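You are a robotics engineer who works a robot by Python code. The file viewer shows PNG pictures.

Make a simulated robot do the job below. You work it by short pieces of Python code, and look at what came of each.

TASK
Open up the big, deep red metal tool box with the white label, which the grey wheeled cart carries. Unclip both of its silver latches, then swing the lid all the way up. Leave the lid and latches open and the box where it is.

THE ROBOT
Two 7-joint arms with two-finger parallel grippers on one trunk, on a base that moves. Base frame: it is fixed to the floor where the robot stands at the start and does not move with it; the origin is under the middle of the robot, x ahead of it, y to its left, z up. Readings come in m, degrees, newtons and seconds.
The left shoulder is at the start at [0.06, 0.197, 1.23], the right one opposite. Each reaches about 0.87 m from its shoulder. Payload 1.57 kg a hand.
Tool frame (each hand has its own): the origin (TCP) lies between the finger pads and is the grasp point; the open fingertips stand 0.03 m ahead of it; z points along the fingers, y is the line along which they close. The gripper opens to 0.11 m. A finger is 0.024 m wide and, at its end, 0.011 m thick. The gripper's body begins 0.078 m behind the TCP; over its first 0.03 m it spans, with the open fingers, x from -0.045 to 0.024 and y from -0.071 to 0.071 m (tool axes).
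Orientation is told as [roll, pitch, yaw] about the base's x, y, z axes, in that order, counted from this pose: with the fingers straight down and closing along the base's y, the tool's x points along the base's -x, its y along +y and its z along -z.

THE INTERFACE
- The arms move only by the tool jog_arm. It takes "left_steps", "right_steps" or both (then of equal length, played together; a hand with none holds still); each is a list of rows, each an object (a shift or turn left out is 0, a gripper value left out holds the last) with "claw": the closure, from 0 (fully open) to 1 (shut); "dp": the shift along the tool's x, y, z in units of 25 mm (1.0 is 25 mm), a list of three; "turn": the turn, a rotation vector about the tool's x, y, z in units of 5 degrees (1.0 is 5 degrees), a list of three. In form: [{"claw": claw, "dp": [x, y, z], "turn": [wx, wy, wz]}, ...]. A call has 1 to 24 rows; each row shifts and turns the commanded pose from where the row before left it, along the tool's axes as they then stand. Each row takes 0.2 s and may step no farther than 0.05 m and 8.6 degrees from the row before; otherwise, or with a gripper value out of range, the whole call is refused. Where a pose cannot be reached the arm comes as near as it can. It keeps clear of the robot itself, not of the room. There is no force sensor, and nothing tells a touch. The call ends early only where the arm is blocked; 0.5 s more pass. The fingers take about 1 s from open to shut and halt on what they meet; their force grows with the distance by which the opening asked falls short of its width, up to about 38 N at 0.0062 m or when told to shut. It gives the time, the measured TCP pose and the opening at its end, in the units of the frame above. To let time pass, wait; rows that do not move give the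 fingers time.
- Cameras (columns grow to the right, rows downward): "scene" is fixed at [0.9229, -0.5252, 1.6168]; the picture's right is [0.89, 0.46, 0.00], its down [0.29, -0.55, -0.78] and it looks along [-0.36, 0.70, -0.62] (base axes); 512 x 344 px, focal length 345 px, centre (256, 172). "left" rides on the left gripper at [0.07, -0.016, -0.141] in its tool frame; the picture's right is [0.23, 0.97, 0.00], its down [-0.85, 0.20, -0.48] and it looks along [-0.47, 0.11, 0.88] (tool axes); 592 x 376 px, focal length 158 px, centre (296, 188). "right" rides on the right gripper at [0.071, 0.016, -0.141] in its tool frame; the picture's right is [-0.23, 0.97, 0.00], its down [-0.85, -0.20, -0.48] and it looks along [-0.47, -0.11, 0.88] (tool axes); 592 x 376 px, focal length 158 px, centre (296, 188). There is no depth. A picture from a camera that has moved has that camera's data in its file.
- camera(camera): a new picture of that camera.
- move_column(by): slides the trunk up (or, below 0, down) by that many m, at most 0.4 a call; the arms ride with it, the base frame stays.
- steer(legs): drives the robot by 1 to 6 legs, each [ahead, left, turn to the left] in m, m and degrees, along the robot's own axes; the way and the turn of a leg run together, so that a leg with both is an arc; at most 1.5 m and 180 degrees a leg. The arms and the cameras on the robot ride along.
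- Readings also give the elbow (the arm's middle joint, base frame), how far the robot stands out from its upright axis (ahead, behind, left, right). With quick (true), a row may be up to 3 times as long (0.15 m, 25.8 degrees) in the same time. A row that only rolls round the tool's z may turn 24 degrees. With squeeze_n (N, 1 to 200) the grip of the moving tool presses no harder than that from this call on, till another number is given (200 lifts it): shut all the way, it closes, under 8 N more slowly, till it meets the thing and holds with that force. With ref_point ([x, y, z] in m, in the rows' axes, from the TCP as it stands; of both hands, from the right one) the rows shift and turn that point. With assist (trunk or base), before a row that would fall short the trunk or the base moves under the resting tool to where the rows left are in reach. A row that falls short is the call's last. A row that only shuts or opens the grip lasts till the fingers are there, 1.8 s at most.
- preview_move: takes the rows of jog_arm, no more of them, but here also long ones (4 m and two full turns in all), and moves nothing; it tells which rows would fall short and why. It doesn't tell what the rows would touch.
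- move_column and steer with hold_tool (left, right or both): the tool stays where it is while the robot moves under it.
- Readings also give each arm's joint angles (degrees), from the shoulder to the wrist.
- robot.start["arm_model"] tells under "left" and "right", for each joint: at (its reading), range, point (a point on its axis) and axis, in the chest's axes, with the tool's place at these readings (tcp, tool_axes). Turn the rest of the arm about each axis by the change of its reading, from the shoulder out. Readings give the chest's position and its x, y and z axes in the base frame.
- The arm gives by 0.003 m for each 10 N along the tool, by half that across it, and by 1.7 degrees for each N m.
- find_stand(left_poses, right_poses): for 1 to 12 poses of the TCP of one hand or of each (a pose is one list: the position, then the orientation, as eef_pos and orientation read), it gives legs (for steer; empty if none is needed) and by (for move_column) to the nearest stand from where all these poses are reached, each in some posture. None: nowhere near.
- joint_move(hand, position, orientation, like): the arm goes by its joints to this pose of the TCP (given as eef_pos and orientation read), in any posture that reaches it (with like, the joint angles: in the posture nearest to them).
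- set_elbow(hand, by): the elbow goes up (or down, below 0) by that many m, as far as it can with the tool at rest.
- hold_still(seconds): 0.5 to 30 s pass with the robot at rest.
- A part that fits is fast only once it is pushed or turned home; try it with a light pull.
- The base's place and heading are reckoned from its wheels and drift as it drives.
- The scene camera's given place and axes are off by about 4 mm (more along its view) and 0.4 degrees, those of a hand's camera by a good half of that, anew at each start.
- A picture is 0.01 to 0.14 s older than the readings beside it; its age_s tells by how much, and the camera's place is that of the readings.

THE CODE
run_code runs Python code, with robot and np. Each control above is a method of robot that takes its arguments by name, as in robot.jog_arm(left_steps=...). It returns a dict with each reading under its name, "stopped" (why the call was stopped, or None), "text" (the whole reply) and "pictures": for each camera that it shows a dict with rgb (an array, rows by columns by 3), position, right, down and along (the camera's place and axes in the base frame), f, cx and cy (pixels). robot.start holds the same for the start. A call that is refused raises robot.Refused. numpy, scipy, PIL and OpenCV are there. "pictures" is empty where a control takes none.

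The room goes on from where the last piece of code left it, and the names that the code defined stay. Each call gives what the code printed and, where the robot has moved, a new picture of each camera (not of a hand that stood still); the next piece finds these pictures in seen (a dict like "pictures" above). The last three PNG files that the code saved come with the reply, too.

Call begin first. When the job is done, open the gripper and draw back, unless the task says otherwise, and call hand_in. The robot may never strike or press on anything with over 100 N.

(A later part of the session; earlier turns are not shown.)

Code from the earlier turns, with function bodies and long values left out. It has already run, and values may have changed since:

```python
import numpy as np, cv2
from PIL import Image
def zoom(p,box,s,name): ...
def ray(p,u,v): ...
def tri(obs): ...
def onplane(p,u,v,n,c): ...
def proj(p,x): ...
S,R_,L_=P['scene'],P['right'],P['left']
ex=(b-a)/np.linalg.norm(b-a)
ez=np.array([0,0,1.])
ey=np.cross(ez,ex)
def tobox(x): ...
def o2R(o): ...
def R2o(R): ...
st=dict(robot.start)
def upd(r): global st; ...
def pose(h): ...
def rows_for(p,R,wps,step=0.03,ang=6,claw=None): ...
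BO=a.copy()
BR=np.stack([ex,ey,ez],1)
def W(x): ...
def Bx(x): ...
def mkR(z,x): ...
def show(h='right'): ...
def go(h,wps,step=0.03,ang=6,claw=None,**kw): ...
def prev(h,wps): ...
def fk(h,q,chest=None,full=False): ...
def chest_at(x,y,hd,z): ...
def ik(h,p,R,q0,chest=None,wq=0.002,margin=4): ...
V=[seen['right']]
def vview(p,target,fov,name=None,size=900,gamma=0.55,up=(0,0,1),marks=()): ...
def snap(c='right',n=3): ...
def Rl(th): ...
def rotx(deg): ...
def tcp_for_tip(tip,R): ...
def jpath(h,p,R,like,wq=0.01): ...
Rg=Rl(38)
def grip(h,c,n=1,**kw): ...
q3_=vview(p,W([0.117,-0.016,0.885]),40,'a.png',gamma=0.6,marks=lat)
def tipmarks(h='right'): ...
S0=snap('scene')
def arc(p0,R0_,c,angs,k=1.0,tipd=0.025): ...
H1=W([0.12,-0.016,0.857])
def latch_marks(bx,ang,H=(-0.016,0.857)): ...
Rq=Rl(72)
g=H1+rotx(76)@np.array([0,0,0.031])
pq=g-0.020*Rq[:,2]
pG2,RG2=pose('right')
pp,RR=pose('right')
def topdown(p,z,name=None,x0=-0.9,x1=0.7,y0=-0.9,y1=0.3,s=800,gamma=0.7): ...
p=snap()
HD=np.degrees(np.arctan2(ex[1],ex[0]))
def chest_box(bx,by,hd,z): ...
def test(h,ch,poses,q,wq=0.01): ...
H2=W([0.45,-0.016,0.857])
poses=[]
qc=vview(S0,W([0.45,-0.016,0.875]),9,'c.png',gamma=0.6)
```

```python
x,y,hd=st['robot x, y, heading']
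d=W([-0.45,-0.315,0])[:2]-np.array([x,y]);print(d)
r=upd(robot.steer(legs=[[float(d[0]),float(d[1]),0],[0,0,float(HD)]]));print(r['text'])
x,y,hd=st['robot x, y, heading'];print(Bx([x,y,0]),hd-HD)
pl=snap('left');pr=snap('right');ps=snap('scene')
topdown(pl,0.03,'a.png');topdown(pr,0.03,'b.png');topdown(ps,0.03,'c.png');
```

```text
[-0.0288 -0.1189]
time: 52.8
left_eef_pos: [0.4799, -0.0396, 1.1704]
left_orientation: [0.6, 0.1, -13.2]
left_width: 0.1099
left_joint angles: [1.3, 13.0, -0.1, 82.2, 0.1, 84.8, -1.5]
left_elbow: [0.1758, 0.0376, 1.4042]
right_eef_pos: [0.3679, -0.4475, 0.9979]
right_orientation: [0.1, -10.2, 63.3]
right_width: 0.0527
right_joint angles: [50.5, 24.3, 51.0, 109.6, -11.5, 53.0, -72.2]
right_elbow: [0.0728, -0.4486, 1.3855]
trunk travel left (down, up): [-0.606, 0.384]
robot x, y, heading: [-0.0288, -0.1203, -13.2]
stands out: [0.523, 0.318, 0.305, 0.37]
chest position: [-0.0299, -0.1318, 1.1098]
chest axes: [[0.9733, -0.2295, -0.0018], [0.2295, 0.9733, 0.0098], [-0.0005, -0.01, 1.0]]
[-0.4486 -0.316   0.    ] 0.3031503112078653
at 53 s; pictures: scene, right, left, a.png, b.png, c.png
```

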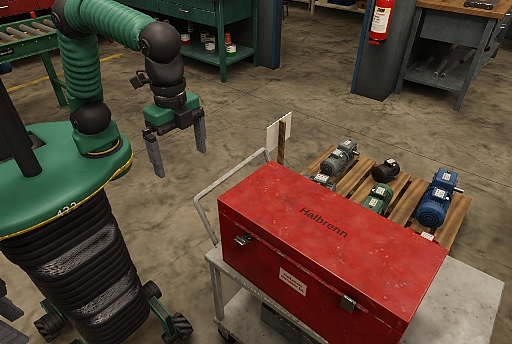

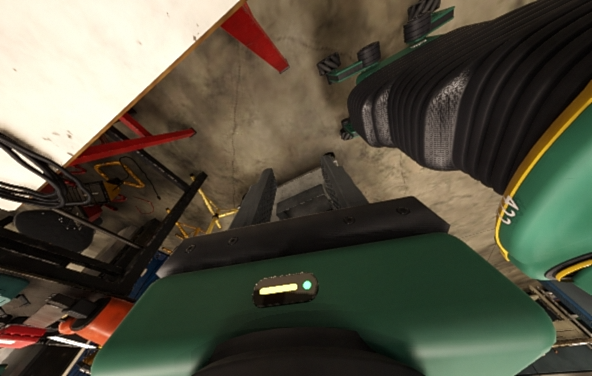

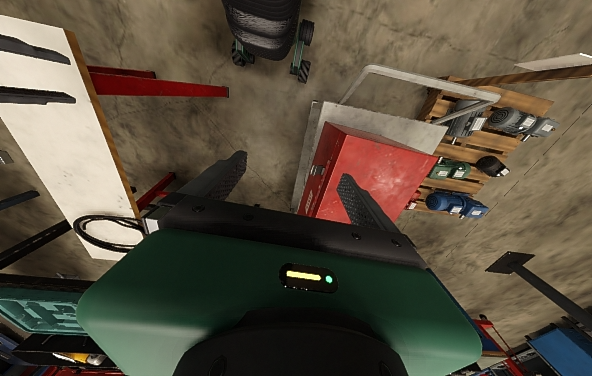

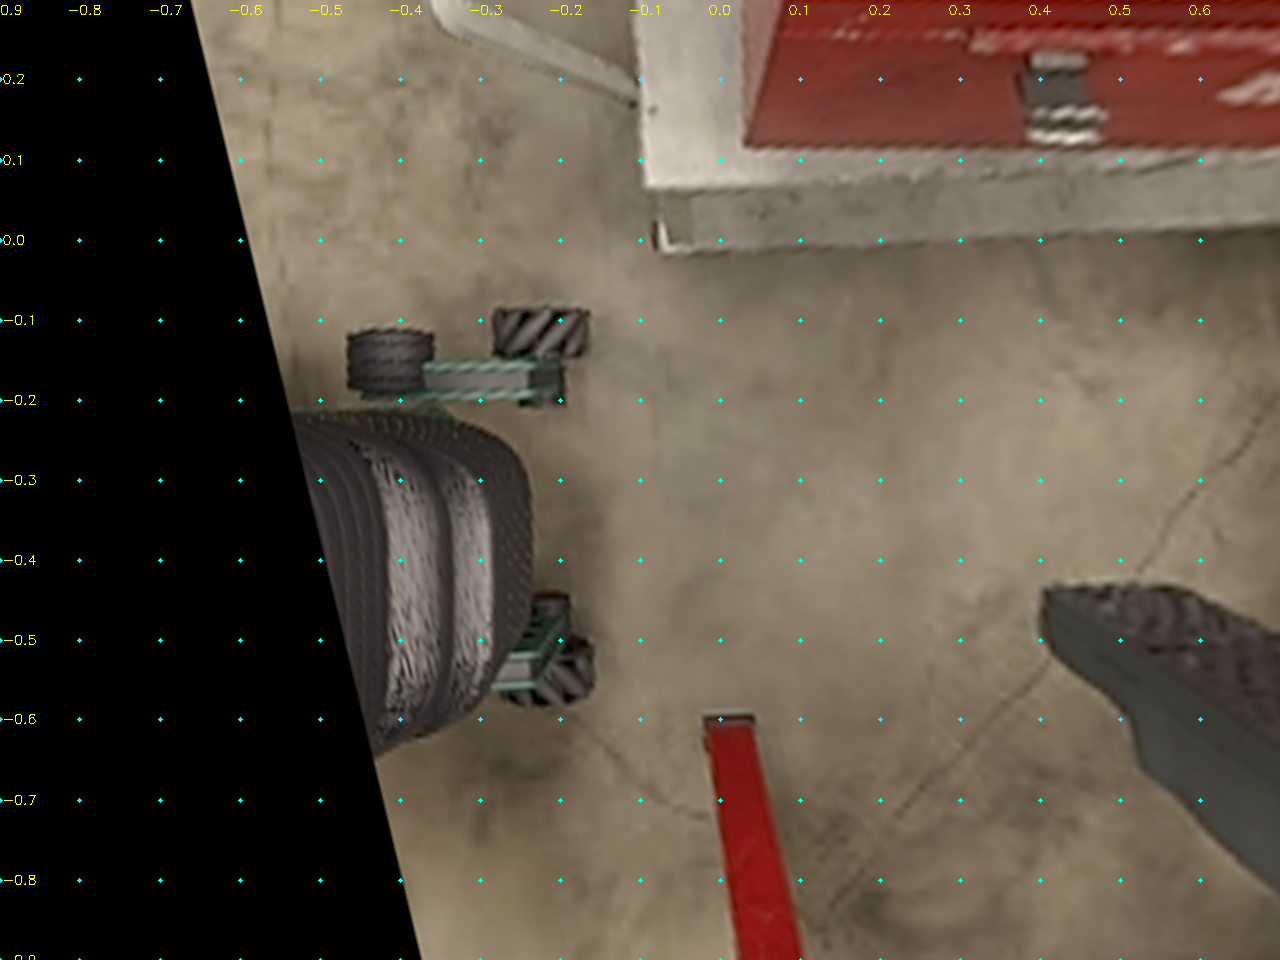

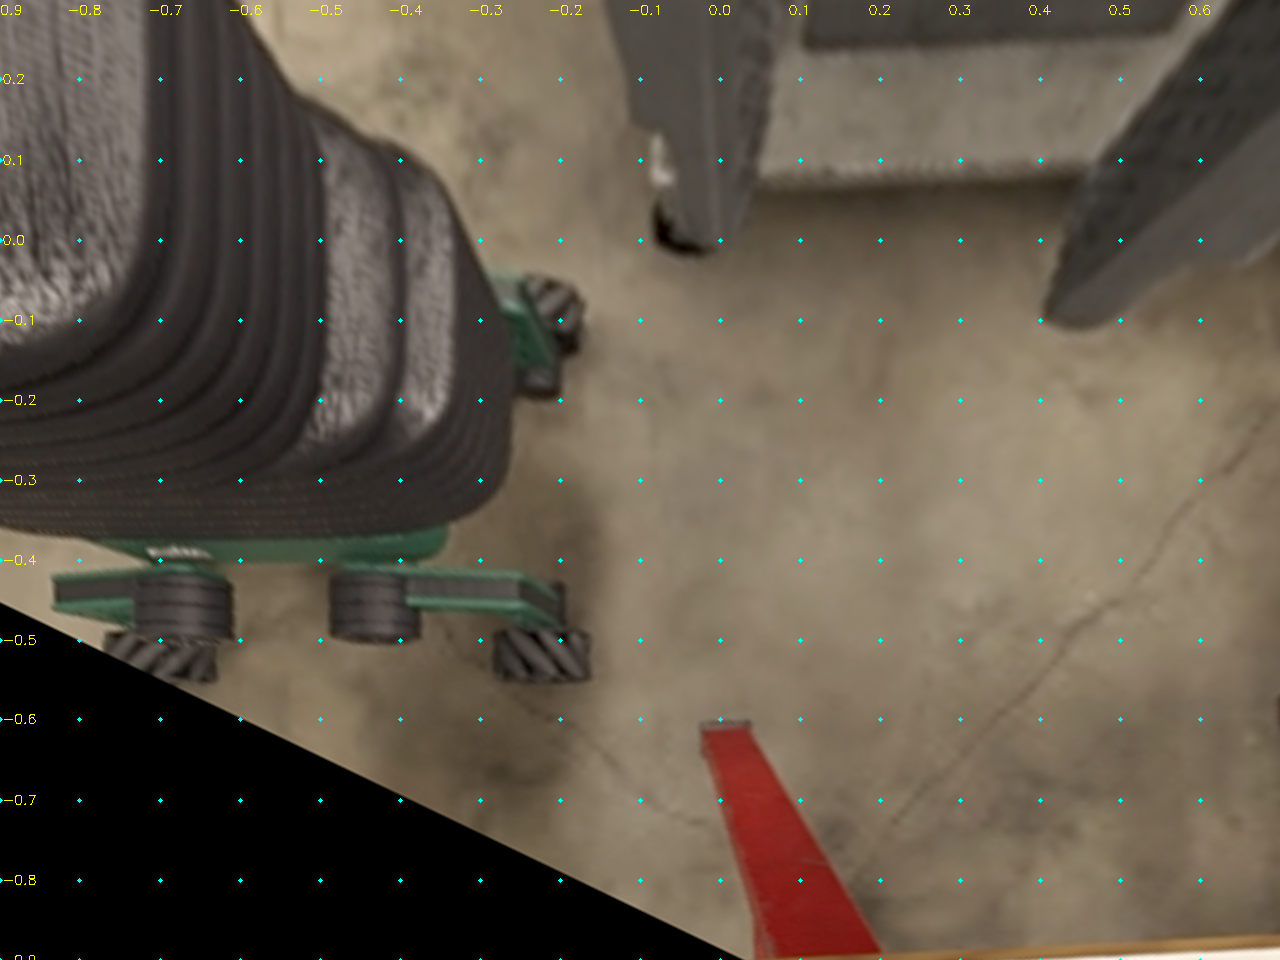

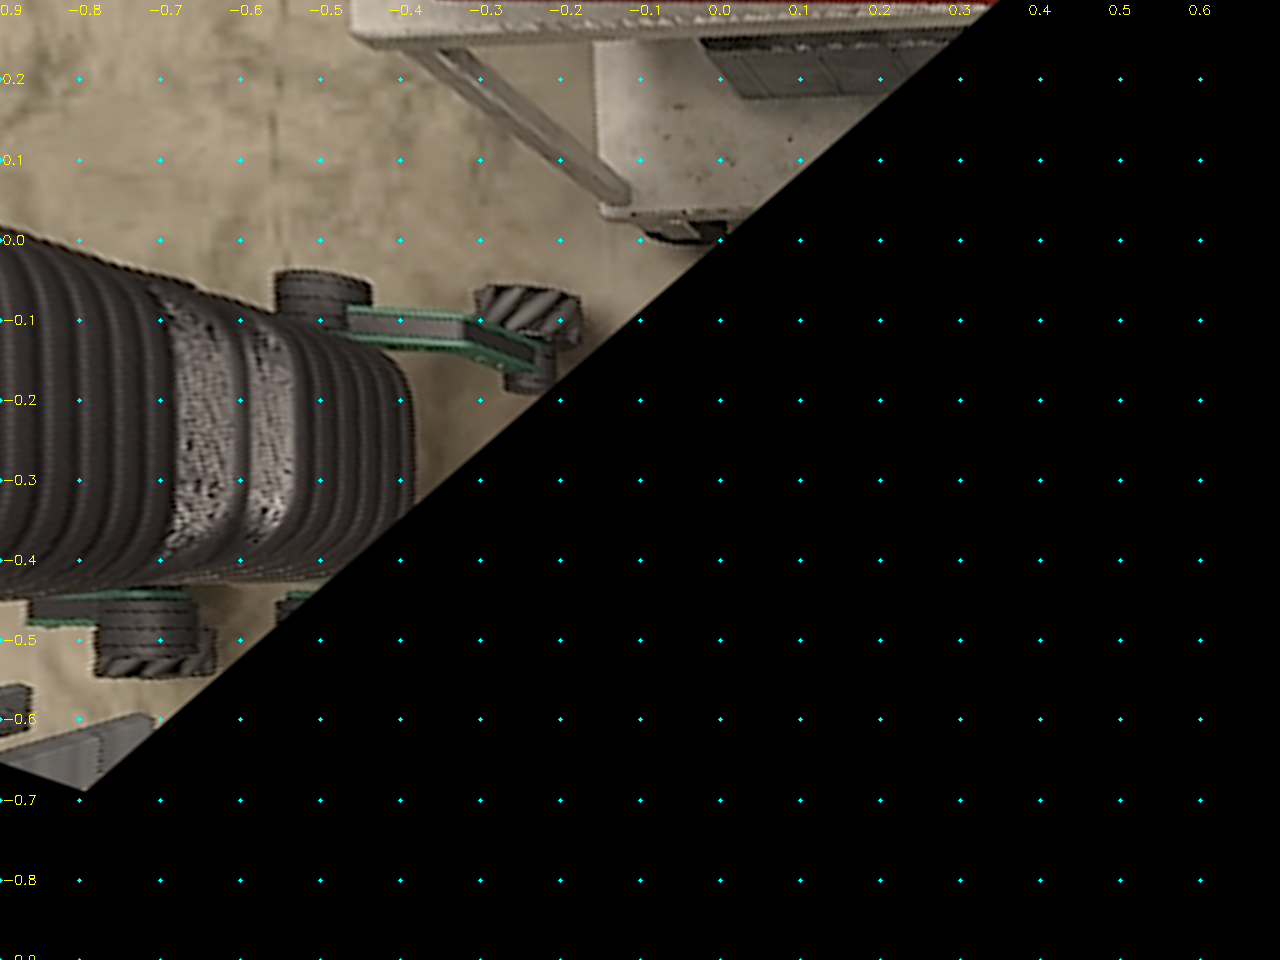

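```python
x_,e=tri([(pr,510,209),(ps,67,210)]);print('label',Bx(x_),e)
r=upd(robot.steer(legs=[[0.2,0,0]]));print(r['stopped'],st['chest position'])
x,y,hd=st['robot x, y, heading'];print(Bx([x,y,0]),hd-HD)
pl=snap('left',1);pr=snap('right',1);ps=snap('scene',1)
topdown(pl,0.03,'a.png',s=600);topdown(pr,0.03,'b.png',s=600);
```

```text
label [-0.2477 -0.3195  0.964 ] [0.0033, 0.0033]
None [0.1652, -0.1695, 1.11]
[-0.2489 -0.3117  0.    ] 0.7031503112078639
at 55 s; pictures: scene, right, left, a.png, b.png
```

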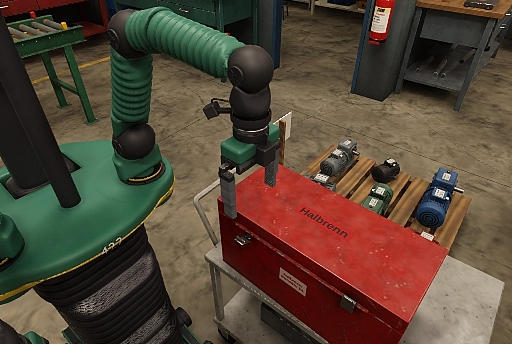

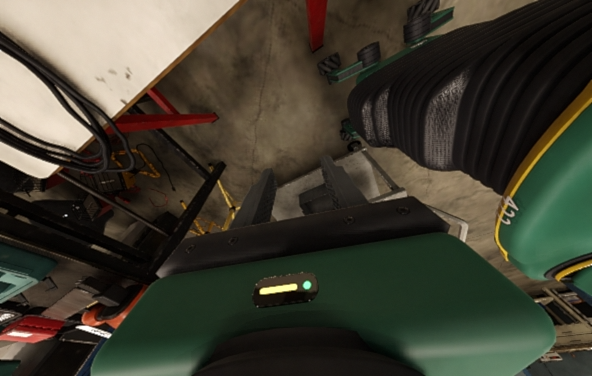

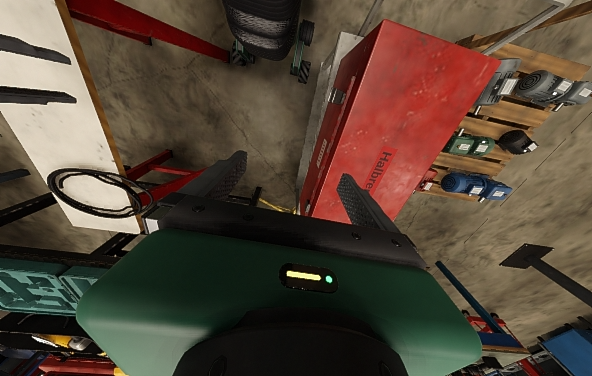

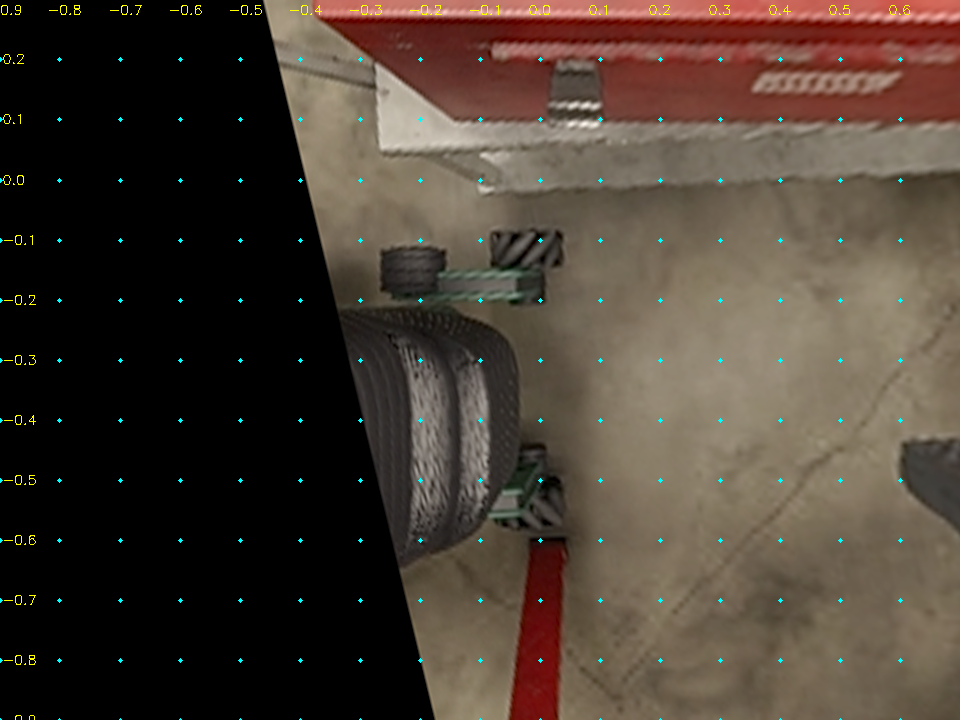

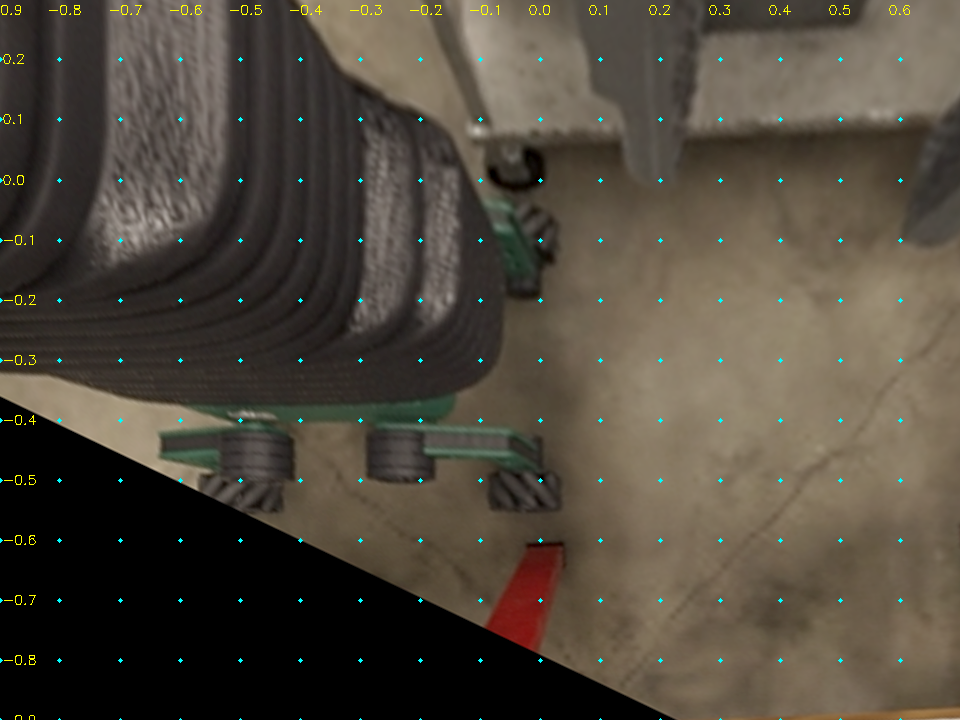

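```python
r=upd(robot.move_column(by=0.03))
r=upd(robot.steer(legs=[[0.18,-0.006,-0.5]]));print(r['stopped'],st['chest position'],st['stands out'])
x,y,hd=st['robot x, y, heading'];print(Bx([x,y,0]),hd-HD);show();show('left')
pl=snap('left',1);pr=snap('right',1);ps=snap('scene',1)
topdown(pl,0.03,'a.png',s=600)
ppre2=tcp_for_tip(W([0.45,-0.016,0.885]),Rg)-0.10*Rg[:,2]
ch=(np.array(st['chest position']),np.array(st['chest axes']).T)
test('right',ch,[('pre',(ppre2,Rg))]+poses,st['right_joint angles'])
prev('right',[(ppre2,Rg)]);
```

```text
None [0.3435, -0.2174, 1.1402] [0.522, 0.31, 0.304, 0.358]
[-0.0625 -0.3212  0.    ] -0.6968496887921347
right box [ 0.3947 -0.5465  1.0312] z [ 0.0437  0.1645 -0.9854] x [-0.2333 -0.9574 -0.1702] w 0.0527 q [51.0, 24.2, 50.9, 109.6, -11.2, 53.2, -73.0] elb [ 0.1086 -0.6169  1.4154] t 58.3 stopped None
left box [ 0.4115 -0.1244  1.2003] z [-0.0017  0.     -1.    ] x [-1.      0.0052  0.0017] w 0.1099 q [0.6, 12.9, -0.2, 81.9, 0.0, 85.2, -0.8] elb [ 0.0994 -0.1254  1.4325] t 58.3 stopped None
   pre [ -4.  58.  48.  75. -10.  38. -56.] 0.0 0.0 elb [ 0.27 -0.48  1.28] wr [ 0.45 -0.25  1.18]
   0 [-16.  71.  44.  61. -13.  35. -55.] 0.0 0.0 elb [ 0.28 -0.42  1.22] wr [ 0.45 -0.18  1.1 ]
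   25 [  6.  92.  68.  74. -15.  22. -80.] 0.0 0.0 elb [ 0.3  -0.52  1.12] wr [ 0.45 -0.27  1.01]
   50 [  11.  122.   89.   63.  -11.   36. -112.] 0.0 0.0 elb [ 0.26 -0.54  0.98] wr [ 0.45 -0.31  0.88]
   60 [   5.  129.   98.   51.   -6.   48. -123.] 0.0 0.0 elb [ 0.24 -0.51  0.95] wr [ 0.45 -0.31  0.83]
every row is in reach
at 58 s; pictures: scene, right, left, a.png
```

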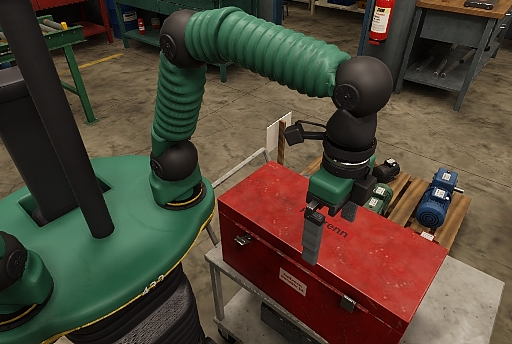

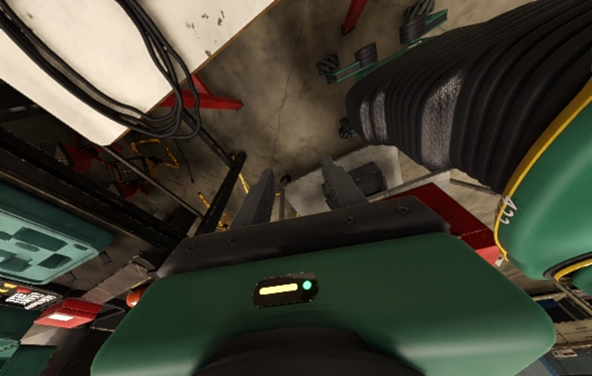

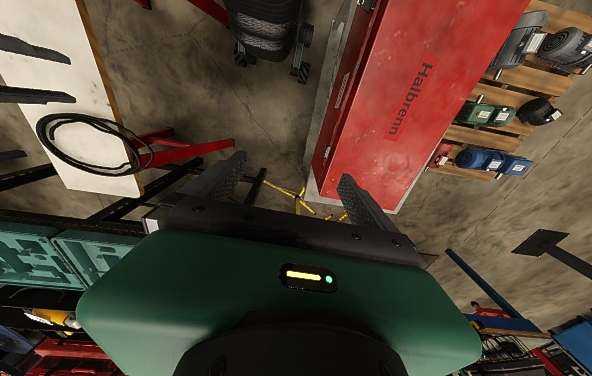

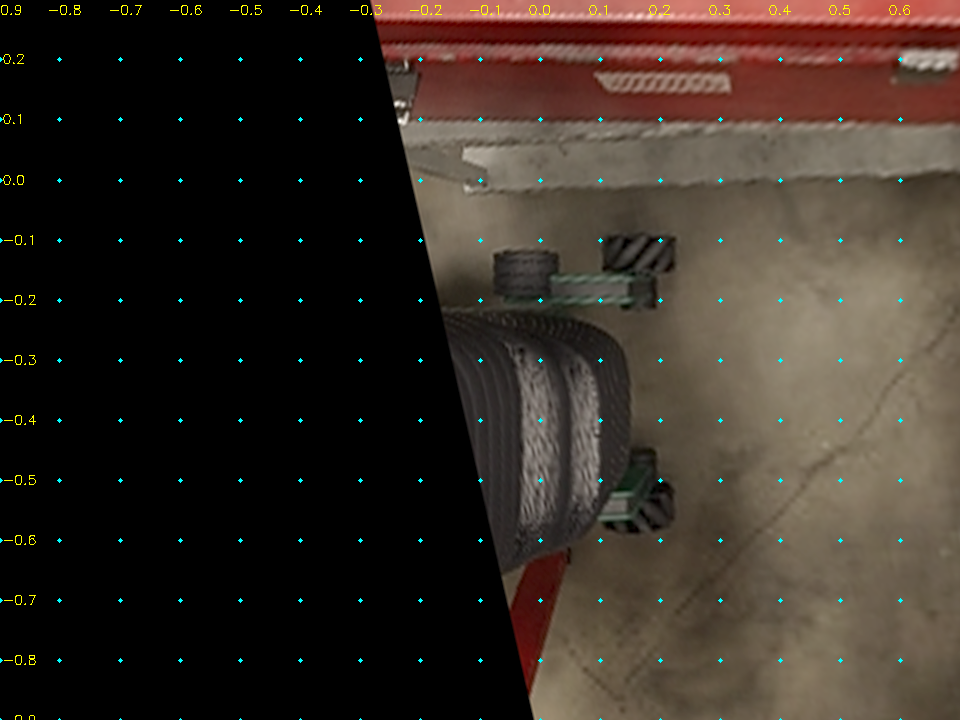

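```python
VL=[pl]
pL,RL=pose('left')
r=go('left',[(W([0.30,0.12,1.22]),RL),(W([0.20,0.30,1.20]),RL)],step=0.04)
VL.append(snap('left'))
r=go('right',[(ppre2+BR@np.array([0,-0.06,0.03]),Rg),(ppre2,Rg),(ppre2+0.05*Rg[:,2],Rg)],step=0.03)
p=snap();V.append(p)
q5_=vview(p,W([0.45,-0.016,0.885]),40,'a.png',gamma=0.6,marks=[W([x,-0.019,z]) for x in(0.434,0.466) for z in (0.855,0.896)])
q6_=vview(VL[0],W([0.45,-0.016,0.885]),20,'b.png',gamma=0.6,up=ey,marks=[W([x,-0.019,z]) for x in(0.434,0.466) for z in (0.855,0.896)])
```

```text
err [0.0001 0.0012 0.001 ] 0.1
left box [0.1998 0.3012 1.201 ] z [-0.0018 -0.0017 -1.    ] x [-1.      0.0052  0.0017] w 0.1099 q [49.9, 26.4, -24.1, 64.3, 10.4, 91.3, -71.5] elb [0.0925 0.0112 1.4022] t 62.1 stopped None
err [-0.0008 -0.0055 -0.001 ] 0.36
right box [ 0.4505 -0.0708  0.947 ] z [-0.0035  0.6115 -0.7912] x [ 0.     -0.7912 -0.6115] w 0.0527 q [-8.6, 63.3, 46.4, 71.7, -12.1, 35.0, -55.0] elb [ 0.2734 -0.4531  1.2585] t 67.2 stopped None
at 67 s; pictures: scene, right, left, a.png, b.png
```

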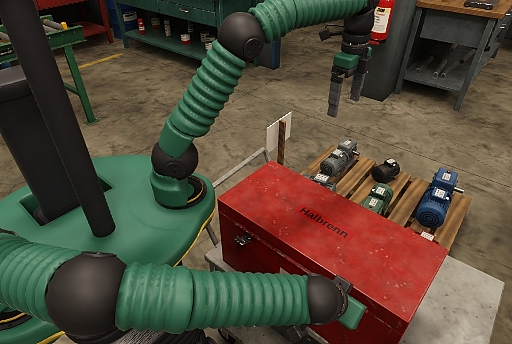

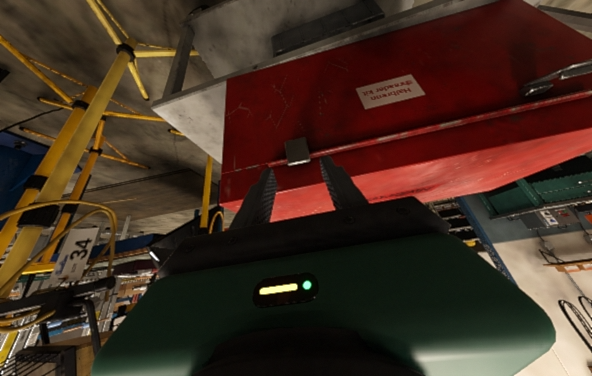

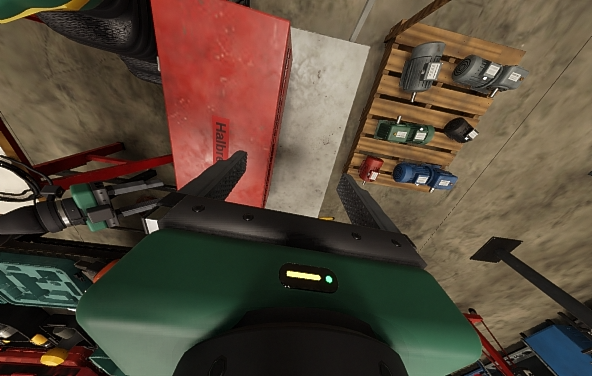

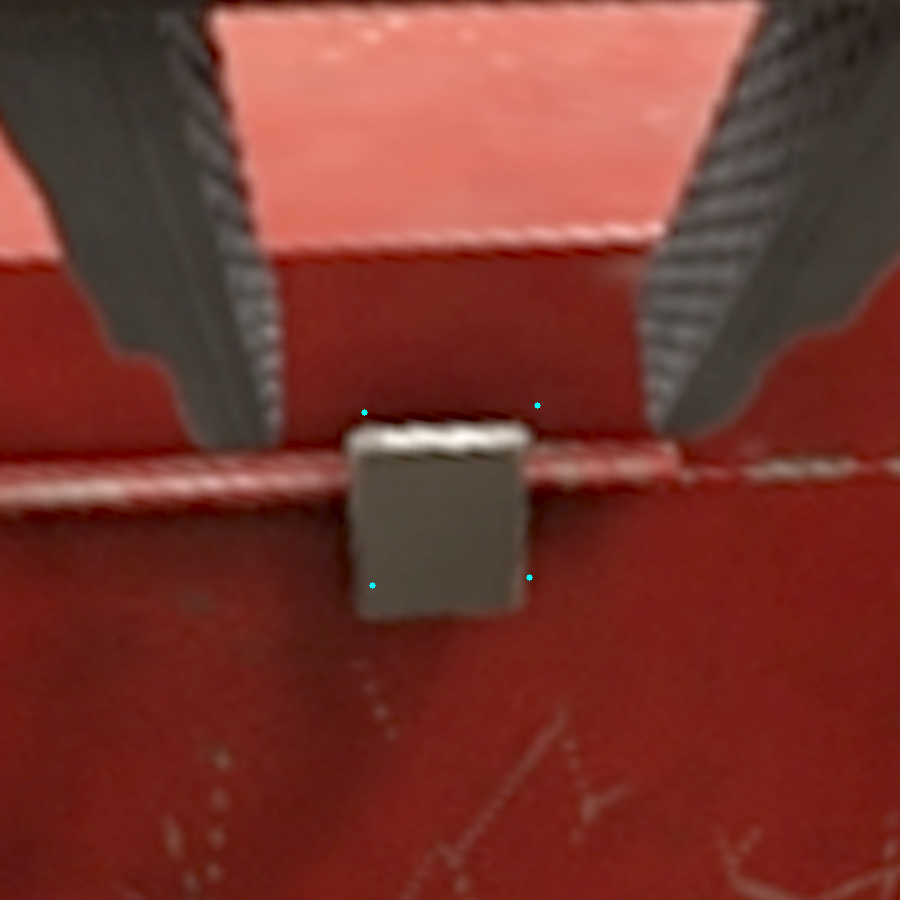

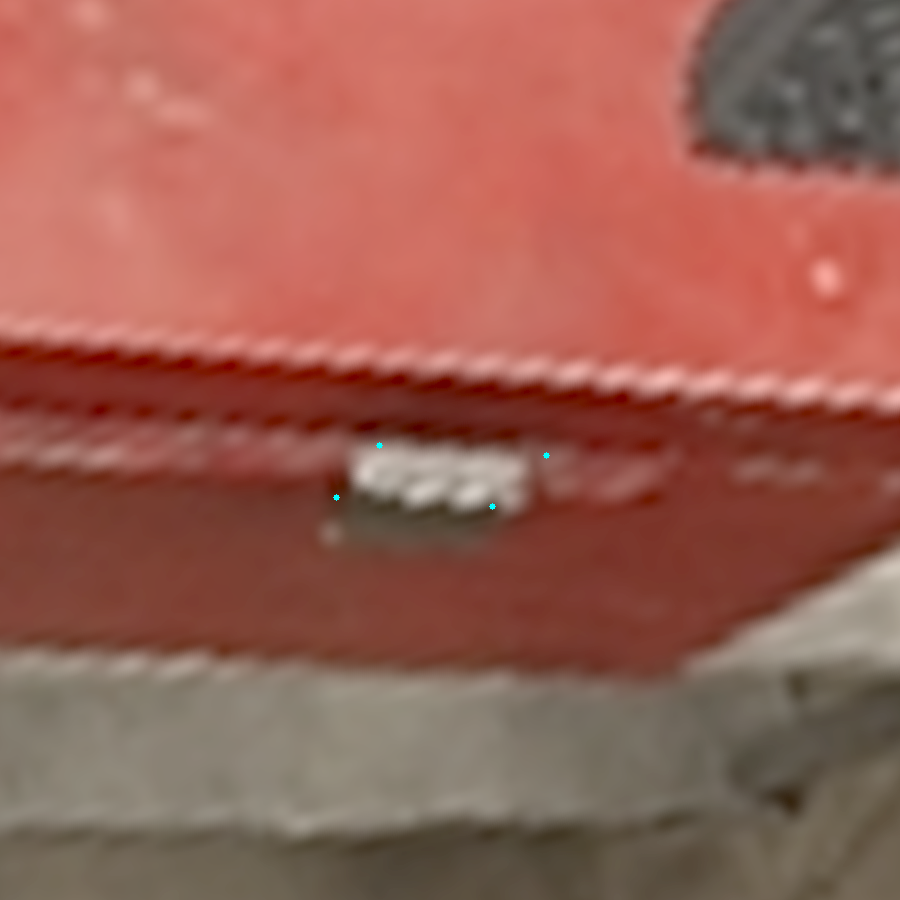

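```python
a1=(onplane(q3_,374,407,ez,0.8965)+onplane(q3_,555,402,ez,0.8965))/2
a2=(onplane(q5_,348,441,ez,0.8965)+onplane(q5_,531,436,ez,0.8965))/2
print(Bx(a1),Bx(a2),Bx(onplane(q6_,437,492,ez,0.8965)),Bx(onplane(q3_,462,208,ez,0.927)),Bx(onplane(q5_,460,243,ez,0.927)))
dl=a2-a1
tip2=W([0.1208,-0.0168,0.8850])+dl;print(Bx(tip2))
pg2=tcp_for_tip(tip2,Rg)
r=go('right',[(pg2-0.02*Rg[:,2],Rg)],step=0.012)
r=go('right',[(pg2-0.006*Rg[:,2],Rg)],step=0.007)
p=snap()
q7_=vview(p,W([0.12,-0.016,0.885])+dl,40,'a.png',gamma=0.6,marks=tipmarks()+[a2])
```

```text
[ 0.1193 -0.019   0.8965] [ 0.4471 -0.0295  0.8965] [ 0.4448 -0.0273  0.8965] [ 0.1202 -0.0038  0.927 ] [ 0.4519 -0.0144  0.927 ]
[ 0.4486 -0.0273  0.885 ]
err [-0.0009  0.0011 -0.0014] 0.26
right box [ 0.4474 -0.0572  0.923 ] z [ 0.002   0.6157 -0.788 ] x [ 0.0042 -0.788  -0.6157] w 0.0527 q [-10.9, 66.5, 45.3, 69.8, -12.8, 32.8, -55.2] elb [ 0.2776 -0.4401  1.24  ] t 68.4 stopped None
err [0.0022 0.0019 0.0018] 0.64
right box [ 0.4503 -0.047   0.9152] z [ 0.003   0.6211 -0.7837] x [-0.0082 -0.7837 -0.6211] w 0.0527 q [-12.3, 68.3, 45.0, 67.4, -12.7, 32.8, -55.0] elb [ 0.2785 -0.4338  1.2285] t 69.2 stopped None
at 69 s; pictures: scene, right, a.png
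```

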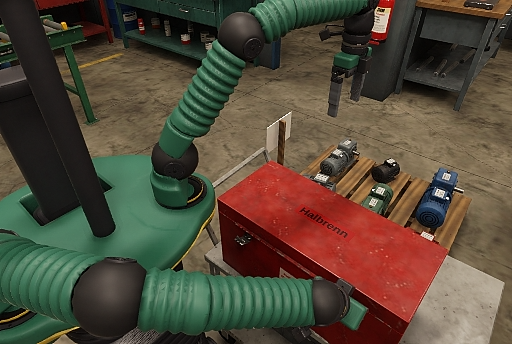

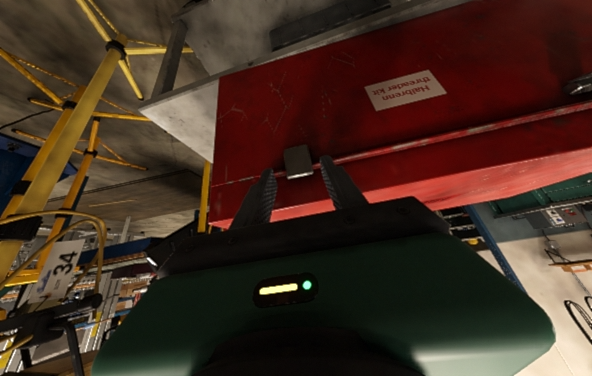

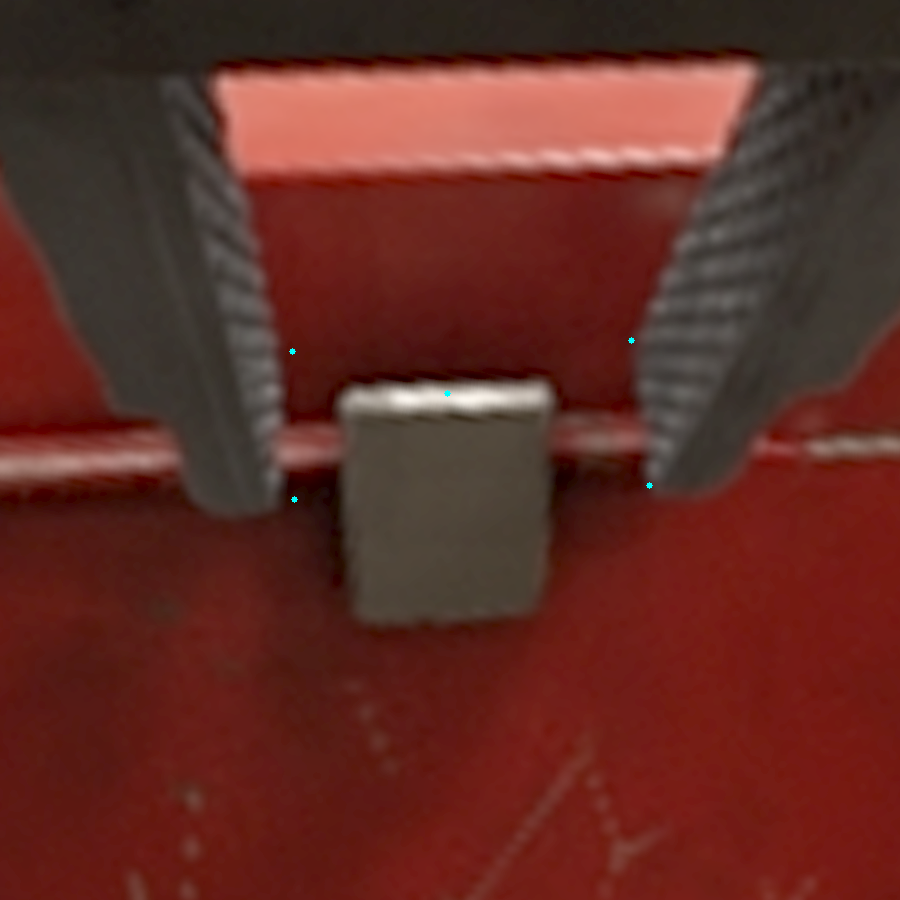

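```python
r=go('right',[(pg2,Rg)],step=0.004)
r=grip('right',1.0,squeeze_n=20)
r=upd(robot.hold_still(seconds=0.5));show()
vview(snap(),W([0.12,-0.016,0.885])+dl,40,'a.png',gamma=0.6)
pG,RG=pose('right');H2=H1+dl
if 0.028<st['right_width']<0.036:
    r=go('right',arc(pG,RG,H2,np.arange(2.5,25.1,2.5)))
vview(snap(),W([0.12,-0.02,0.88])+dl,40,'b.png',gamma=0.6);
```

```text
err [-0.0006 -0.0017 -0.0002] 0.09
right box [ 0.4484 -0.0476  0.9084] z [ 0.0006  0.6157 -0.788 ] x [ 0.0014 -0.788  -0.6157] w 0.0527 q [-12.9, 69.1, 44.6, 66.8, -13.1, 32.8, -55.3] elb [ 0.2816 -0.4289  1.2253] t 70.1 stopped None
width 0.0315 None
right box [ 0.4482 -0.047   0.9092] z [-0.0011  0.6157 -0.788 ] x [ 0.0014 -0.788  -0.6157] w 0.0315 q [-12.9, 69.2, 44.7, 66.7, -13.1, 32.9, -55.4] elb [ 0.2777 -0.4321  1.2263] t 72.3 stopped None
err [ 0.0013  0.0016 -0.0026] 0.52
right box [ 0.449  -0.0653  0.8931] z [-0.0018  0.8878 -0.4602] x [ 0.0073 -0.4601 -0.8878] w 0.0315 q [8.7, 90.8, 67.2, 77.5, -13.4, 20.7, -82.2] elb [ 0.3074 -0.5348  1.1205] t 74.6 stopped None
at 75 s; pictures: scene, right, a.png, b.png
```

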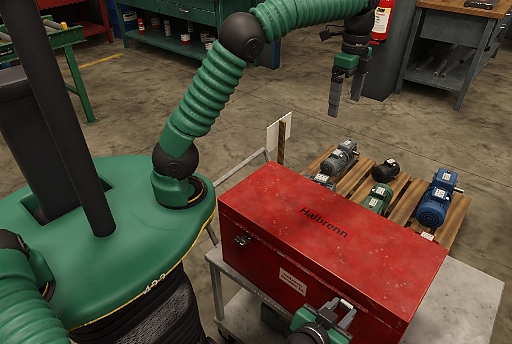

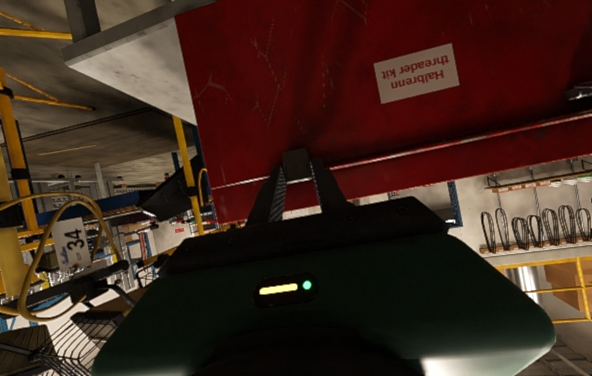

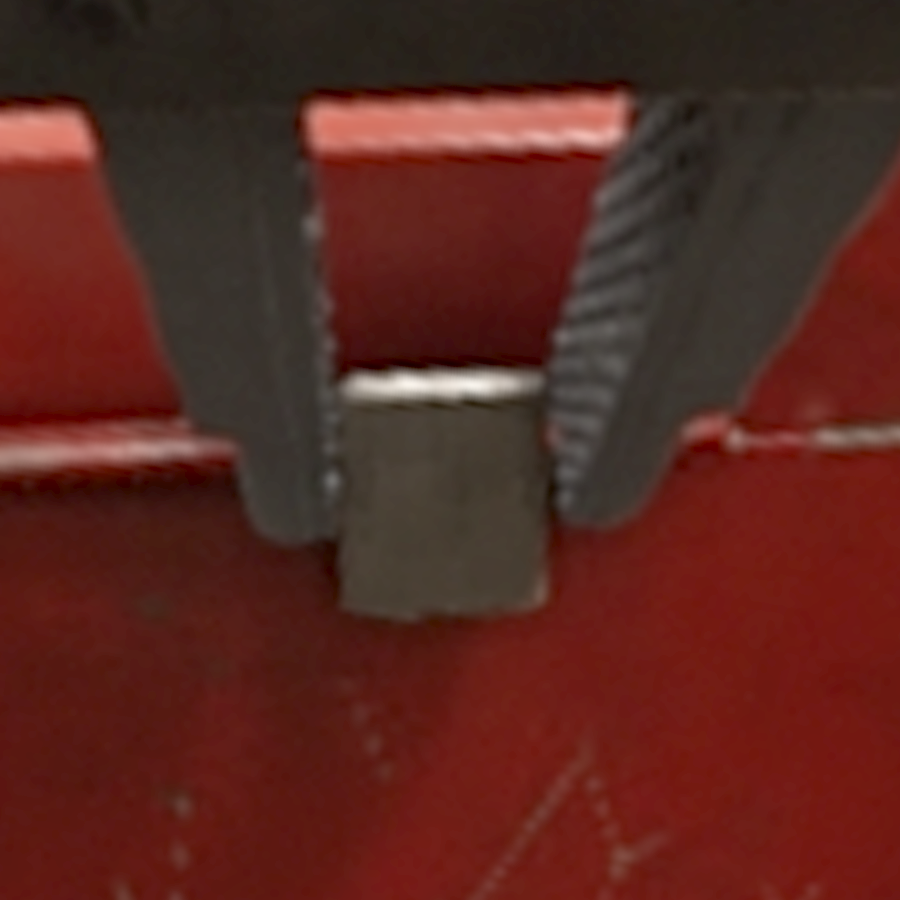

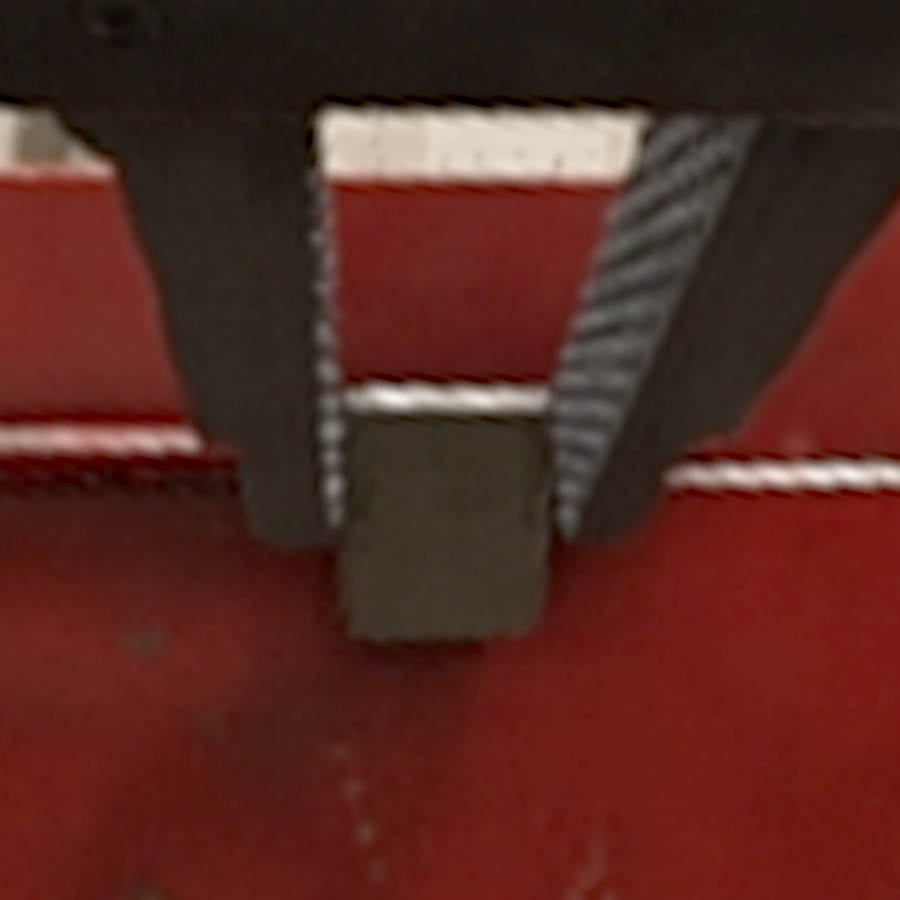

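```python
r=go('right',arc(pG,RG,H2,np.arange(28,55.1,3)))
r=grip('right',1.0,squeeze_n=7)
p55,R55=arc(pG,RG,H2,[55])[0]
r=go('right',arc(p55,R55,H2,np.arange(3,30.1,3),k=0.1,tipd=0.0235))
r=grip('right',0.52,squeeze_n=20)
pp,RR=pose('right');show()
r=go('right',[(pp+BR@np.array([0,-0.04,0.0]),RR),(W([0.14,-0.13,0.88])+dl,Rl(85))],step=0.02)
p=snap();V.append(p)
qa=vview(p,W([0.12,-0.03,0.86])+dl,30,'a.png',gamma=0.6,marks=[m+dl for m in sum([latch_marks(0.12,t) for t in (45,60,75,90)],[])])
qs=vview(snap('scene'),W([0.45,-0.016,0.865]),9,'b.png',gamma=0.6);
```

```text
err [-0.0009 -0.0031  0.0006] 0.65
right box [ 0.448  -0.0842  0.8708] z [-0.0033  0.9983  0.0589] x [-0.0075  0.0588 -0.9982] w 0.0056 q [11.2, 114.2, 72.1, 62.5, 23.7, 42.6, -135.2] elb [ 0.2736 -0.5444  1.002 ] t 77.8 stopped None
width 0.0 None
err [-0.0012 -0.0013 -0.0005] 0.24
right box [ 0.4473 -0.0855  0.851 ] z [-0.0002  0.9942  0.1079] x [ 0.0036  0.1079 -0.9942] w 0.0 q [7.2, 115.6, 68.3, 55.0, 31.9, 50.0, -141.3] elb [ 0.2694 -0.5197  0.9971] t 80.5 stopped None
width 0.0525 None
right box [ 0.4466 -0.0856  0.8512] z [0.0016 0.9943 0.1063] x [ 0.0017  0.1063 -0.9943] w 0.0525 q [7.1, 115.6, 68.2, 54.9, 31.9, 50.0, -141.2] elb [ 0.2694 -0.5197  0.9971] t 81.4 stopped None
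err [ 0.0017  0.001  -0.0012] 0.3
right box [ 0.4692 -0.1391  0.8788] z [-0.      0.9966 -0.0819] x [ 0.0007 -0.0819 -0.9966] w 0.0525 q [17.7, 102.0, 61.6, 70.4, 29.6, 41.0, -133.2] elb [ 0.2856 -0.5842  1.0618] t 82.7 stopped None
at 83 s; pictures: scene, right, a.png, b.png
```

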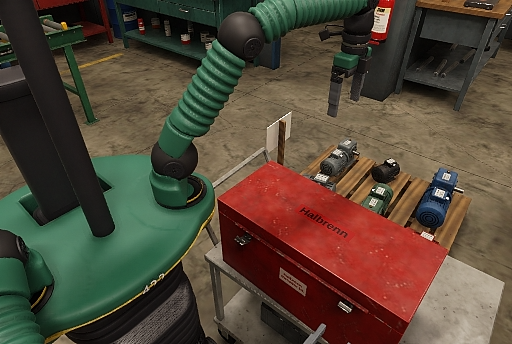

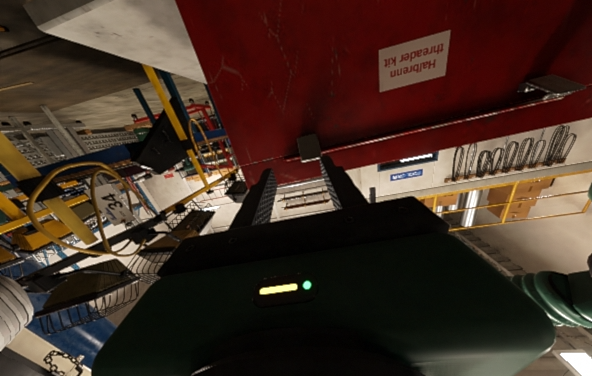

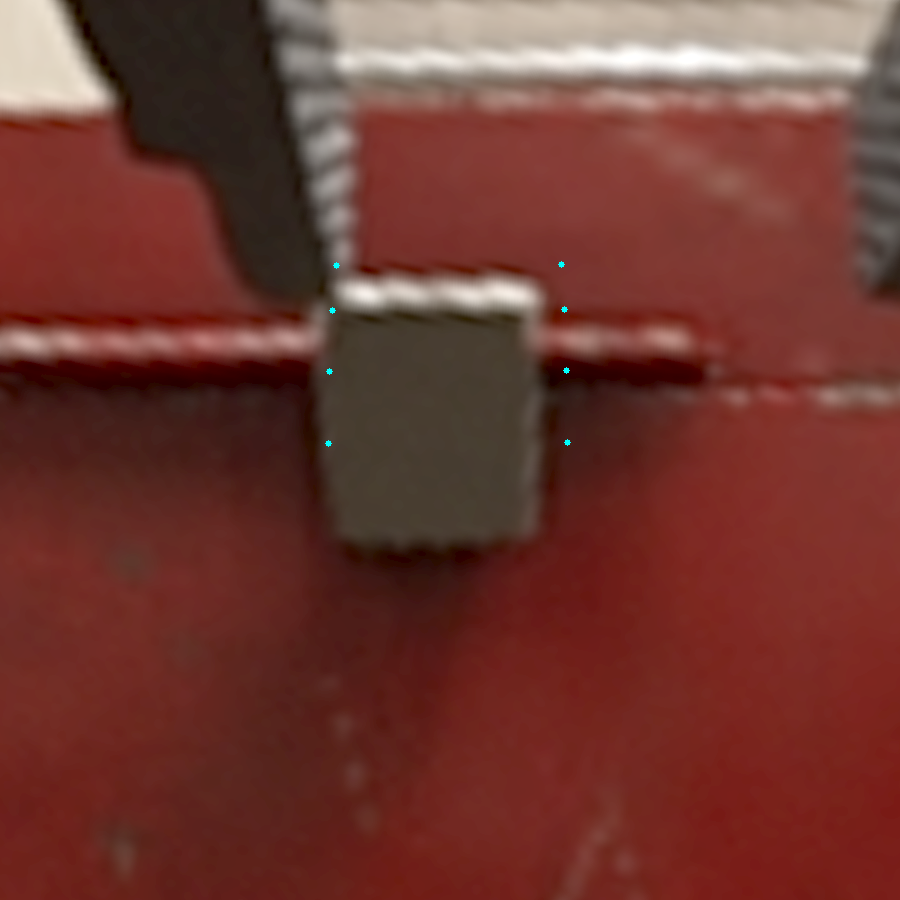

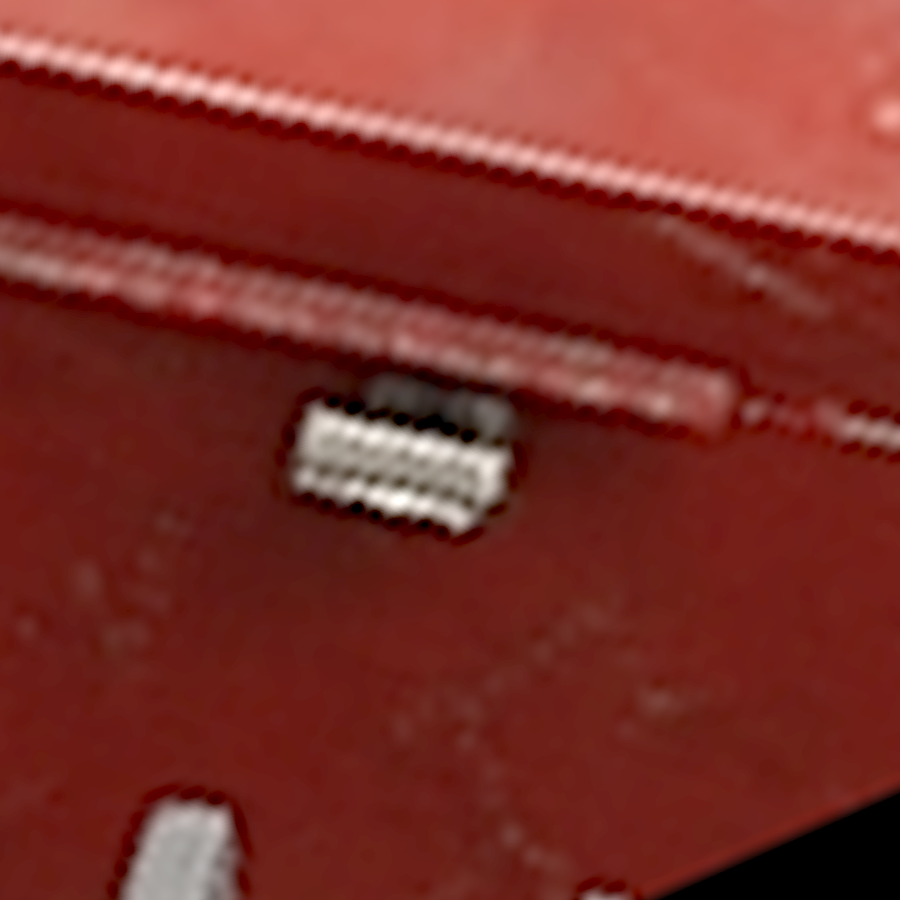

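```python
# scene-camera offset from the closed latch's top edge
o,d=ray(qc,435,385);t0=a2+ey*0.002+np.array([0,0,-0.0005]);off=(o+d*((t0-o)@d))-t0;print('scene off',BR.T@off)
qs2=dict(qs);qs2['position']=qs['position']-off
x_,e=tri([(qs2,385,500),(qa,435,295)]);print(Bx(x_),e)
rel=Bx(x_)-Bx(H2);print(np.degrees(np.arctan2(-rel[1],rel[2])),np.hypot(rel[1],rel[2]),Bx(H2))
```

```text
scene off [0.0018 0.0065 0.0039]
[ 0.445  -0.0469  0.8821] [0.0007, 0.0007]
38.99061595703584 0.03234837989025026 [ 0.4478 -0.0265  0.857 ]
at 83 s; pictures: none, as the robot has not moved
```

```python
qa_low=qa
Rq=Rl(45)
r=go('right',[(W([0.447,-0.105,0.945]),Rq)],step=0.02)
p=snap();V.append(p)
qa_hi=vview(p,W([0.447,-0.045,0.875]),30,'a.png',gamma=0.6,marks=[x_]+[m+dl for m in sum([latch_marks(0.12,t) for t in (30,45,60,75)],[])])
qn=vview(p,W([0.12,-0.04,0.865]),20,'b.png',gamma=0.5)
qn2=vview(V[-2],W([0.12,-0.04,0.865]),20,'c.png',gamma=0.5)
```

```text
err [-0.0016 -0.0002  0.0008] 0.41
right box [ 0.4455 -0.1056  0.9458] z [ 0.0012  0.7022 -0.712 ] x [-0.0012 -0.712  -0.7022] w 0.0525 q [-6.5, 56.3, 34.5, 83.3, 26.7, 29.0, -89.4] elb [ 0.2652 -0.4731  1.2896] t 84.8 stopped None
at 85 s; pictures: scene, right, a.png, b.png, c.png
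```

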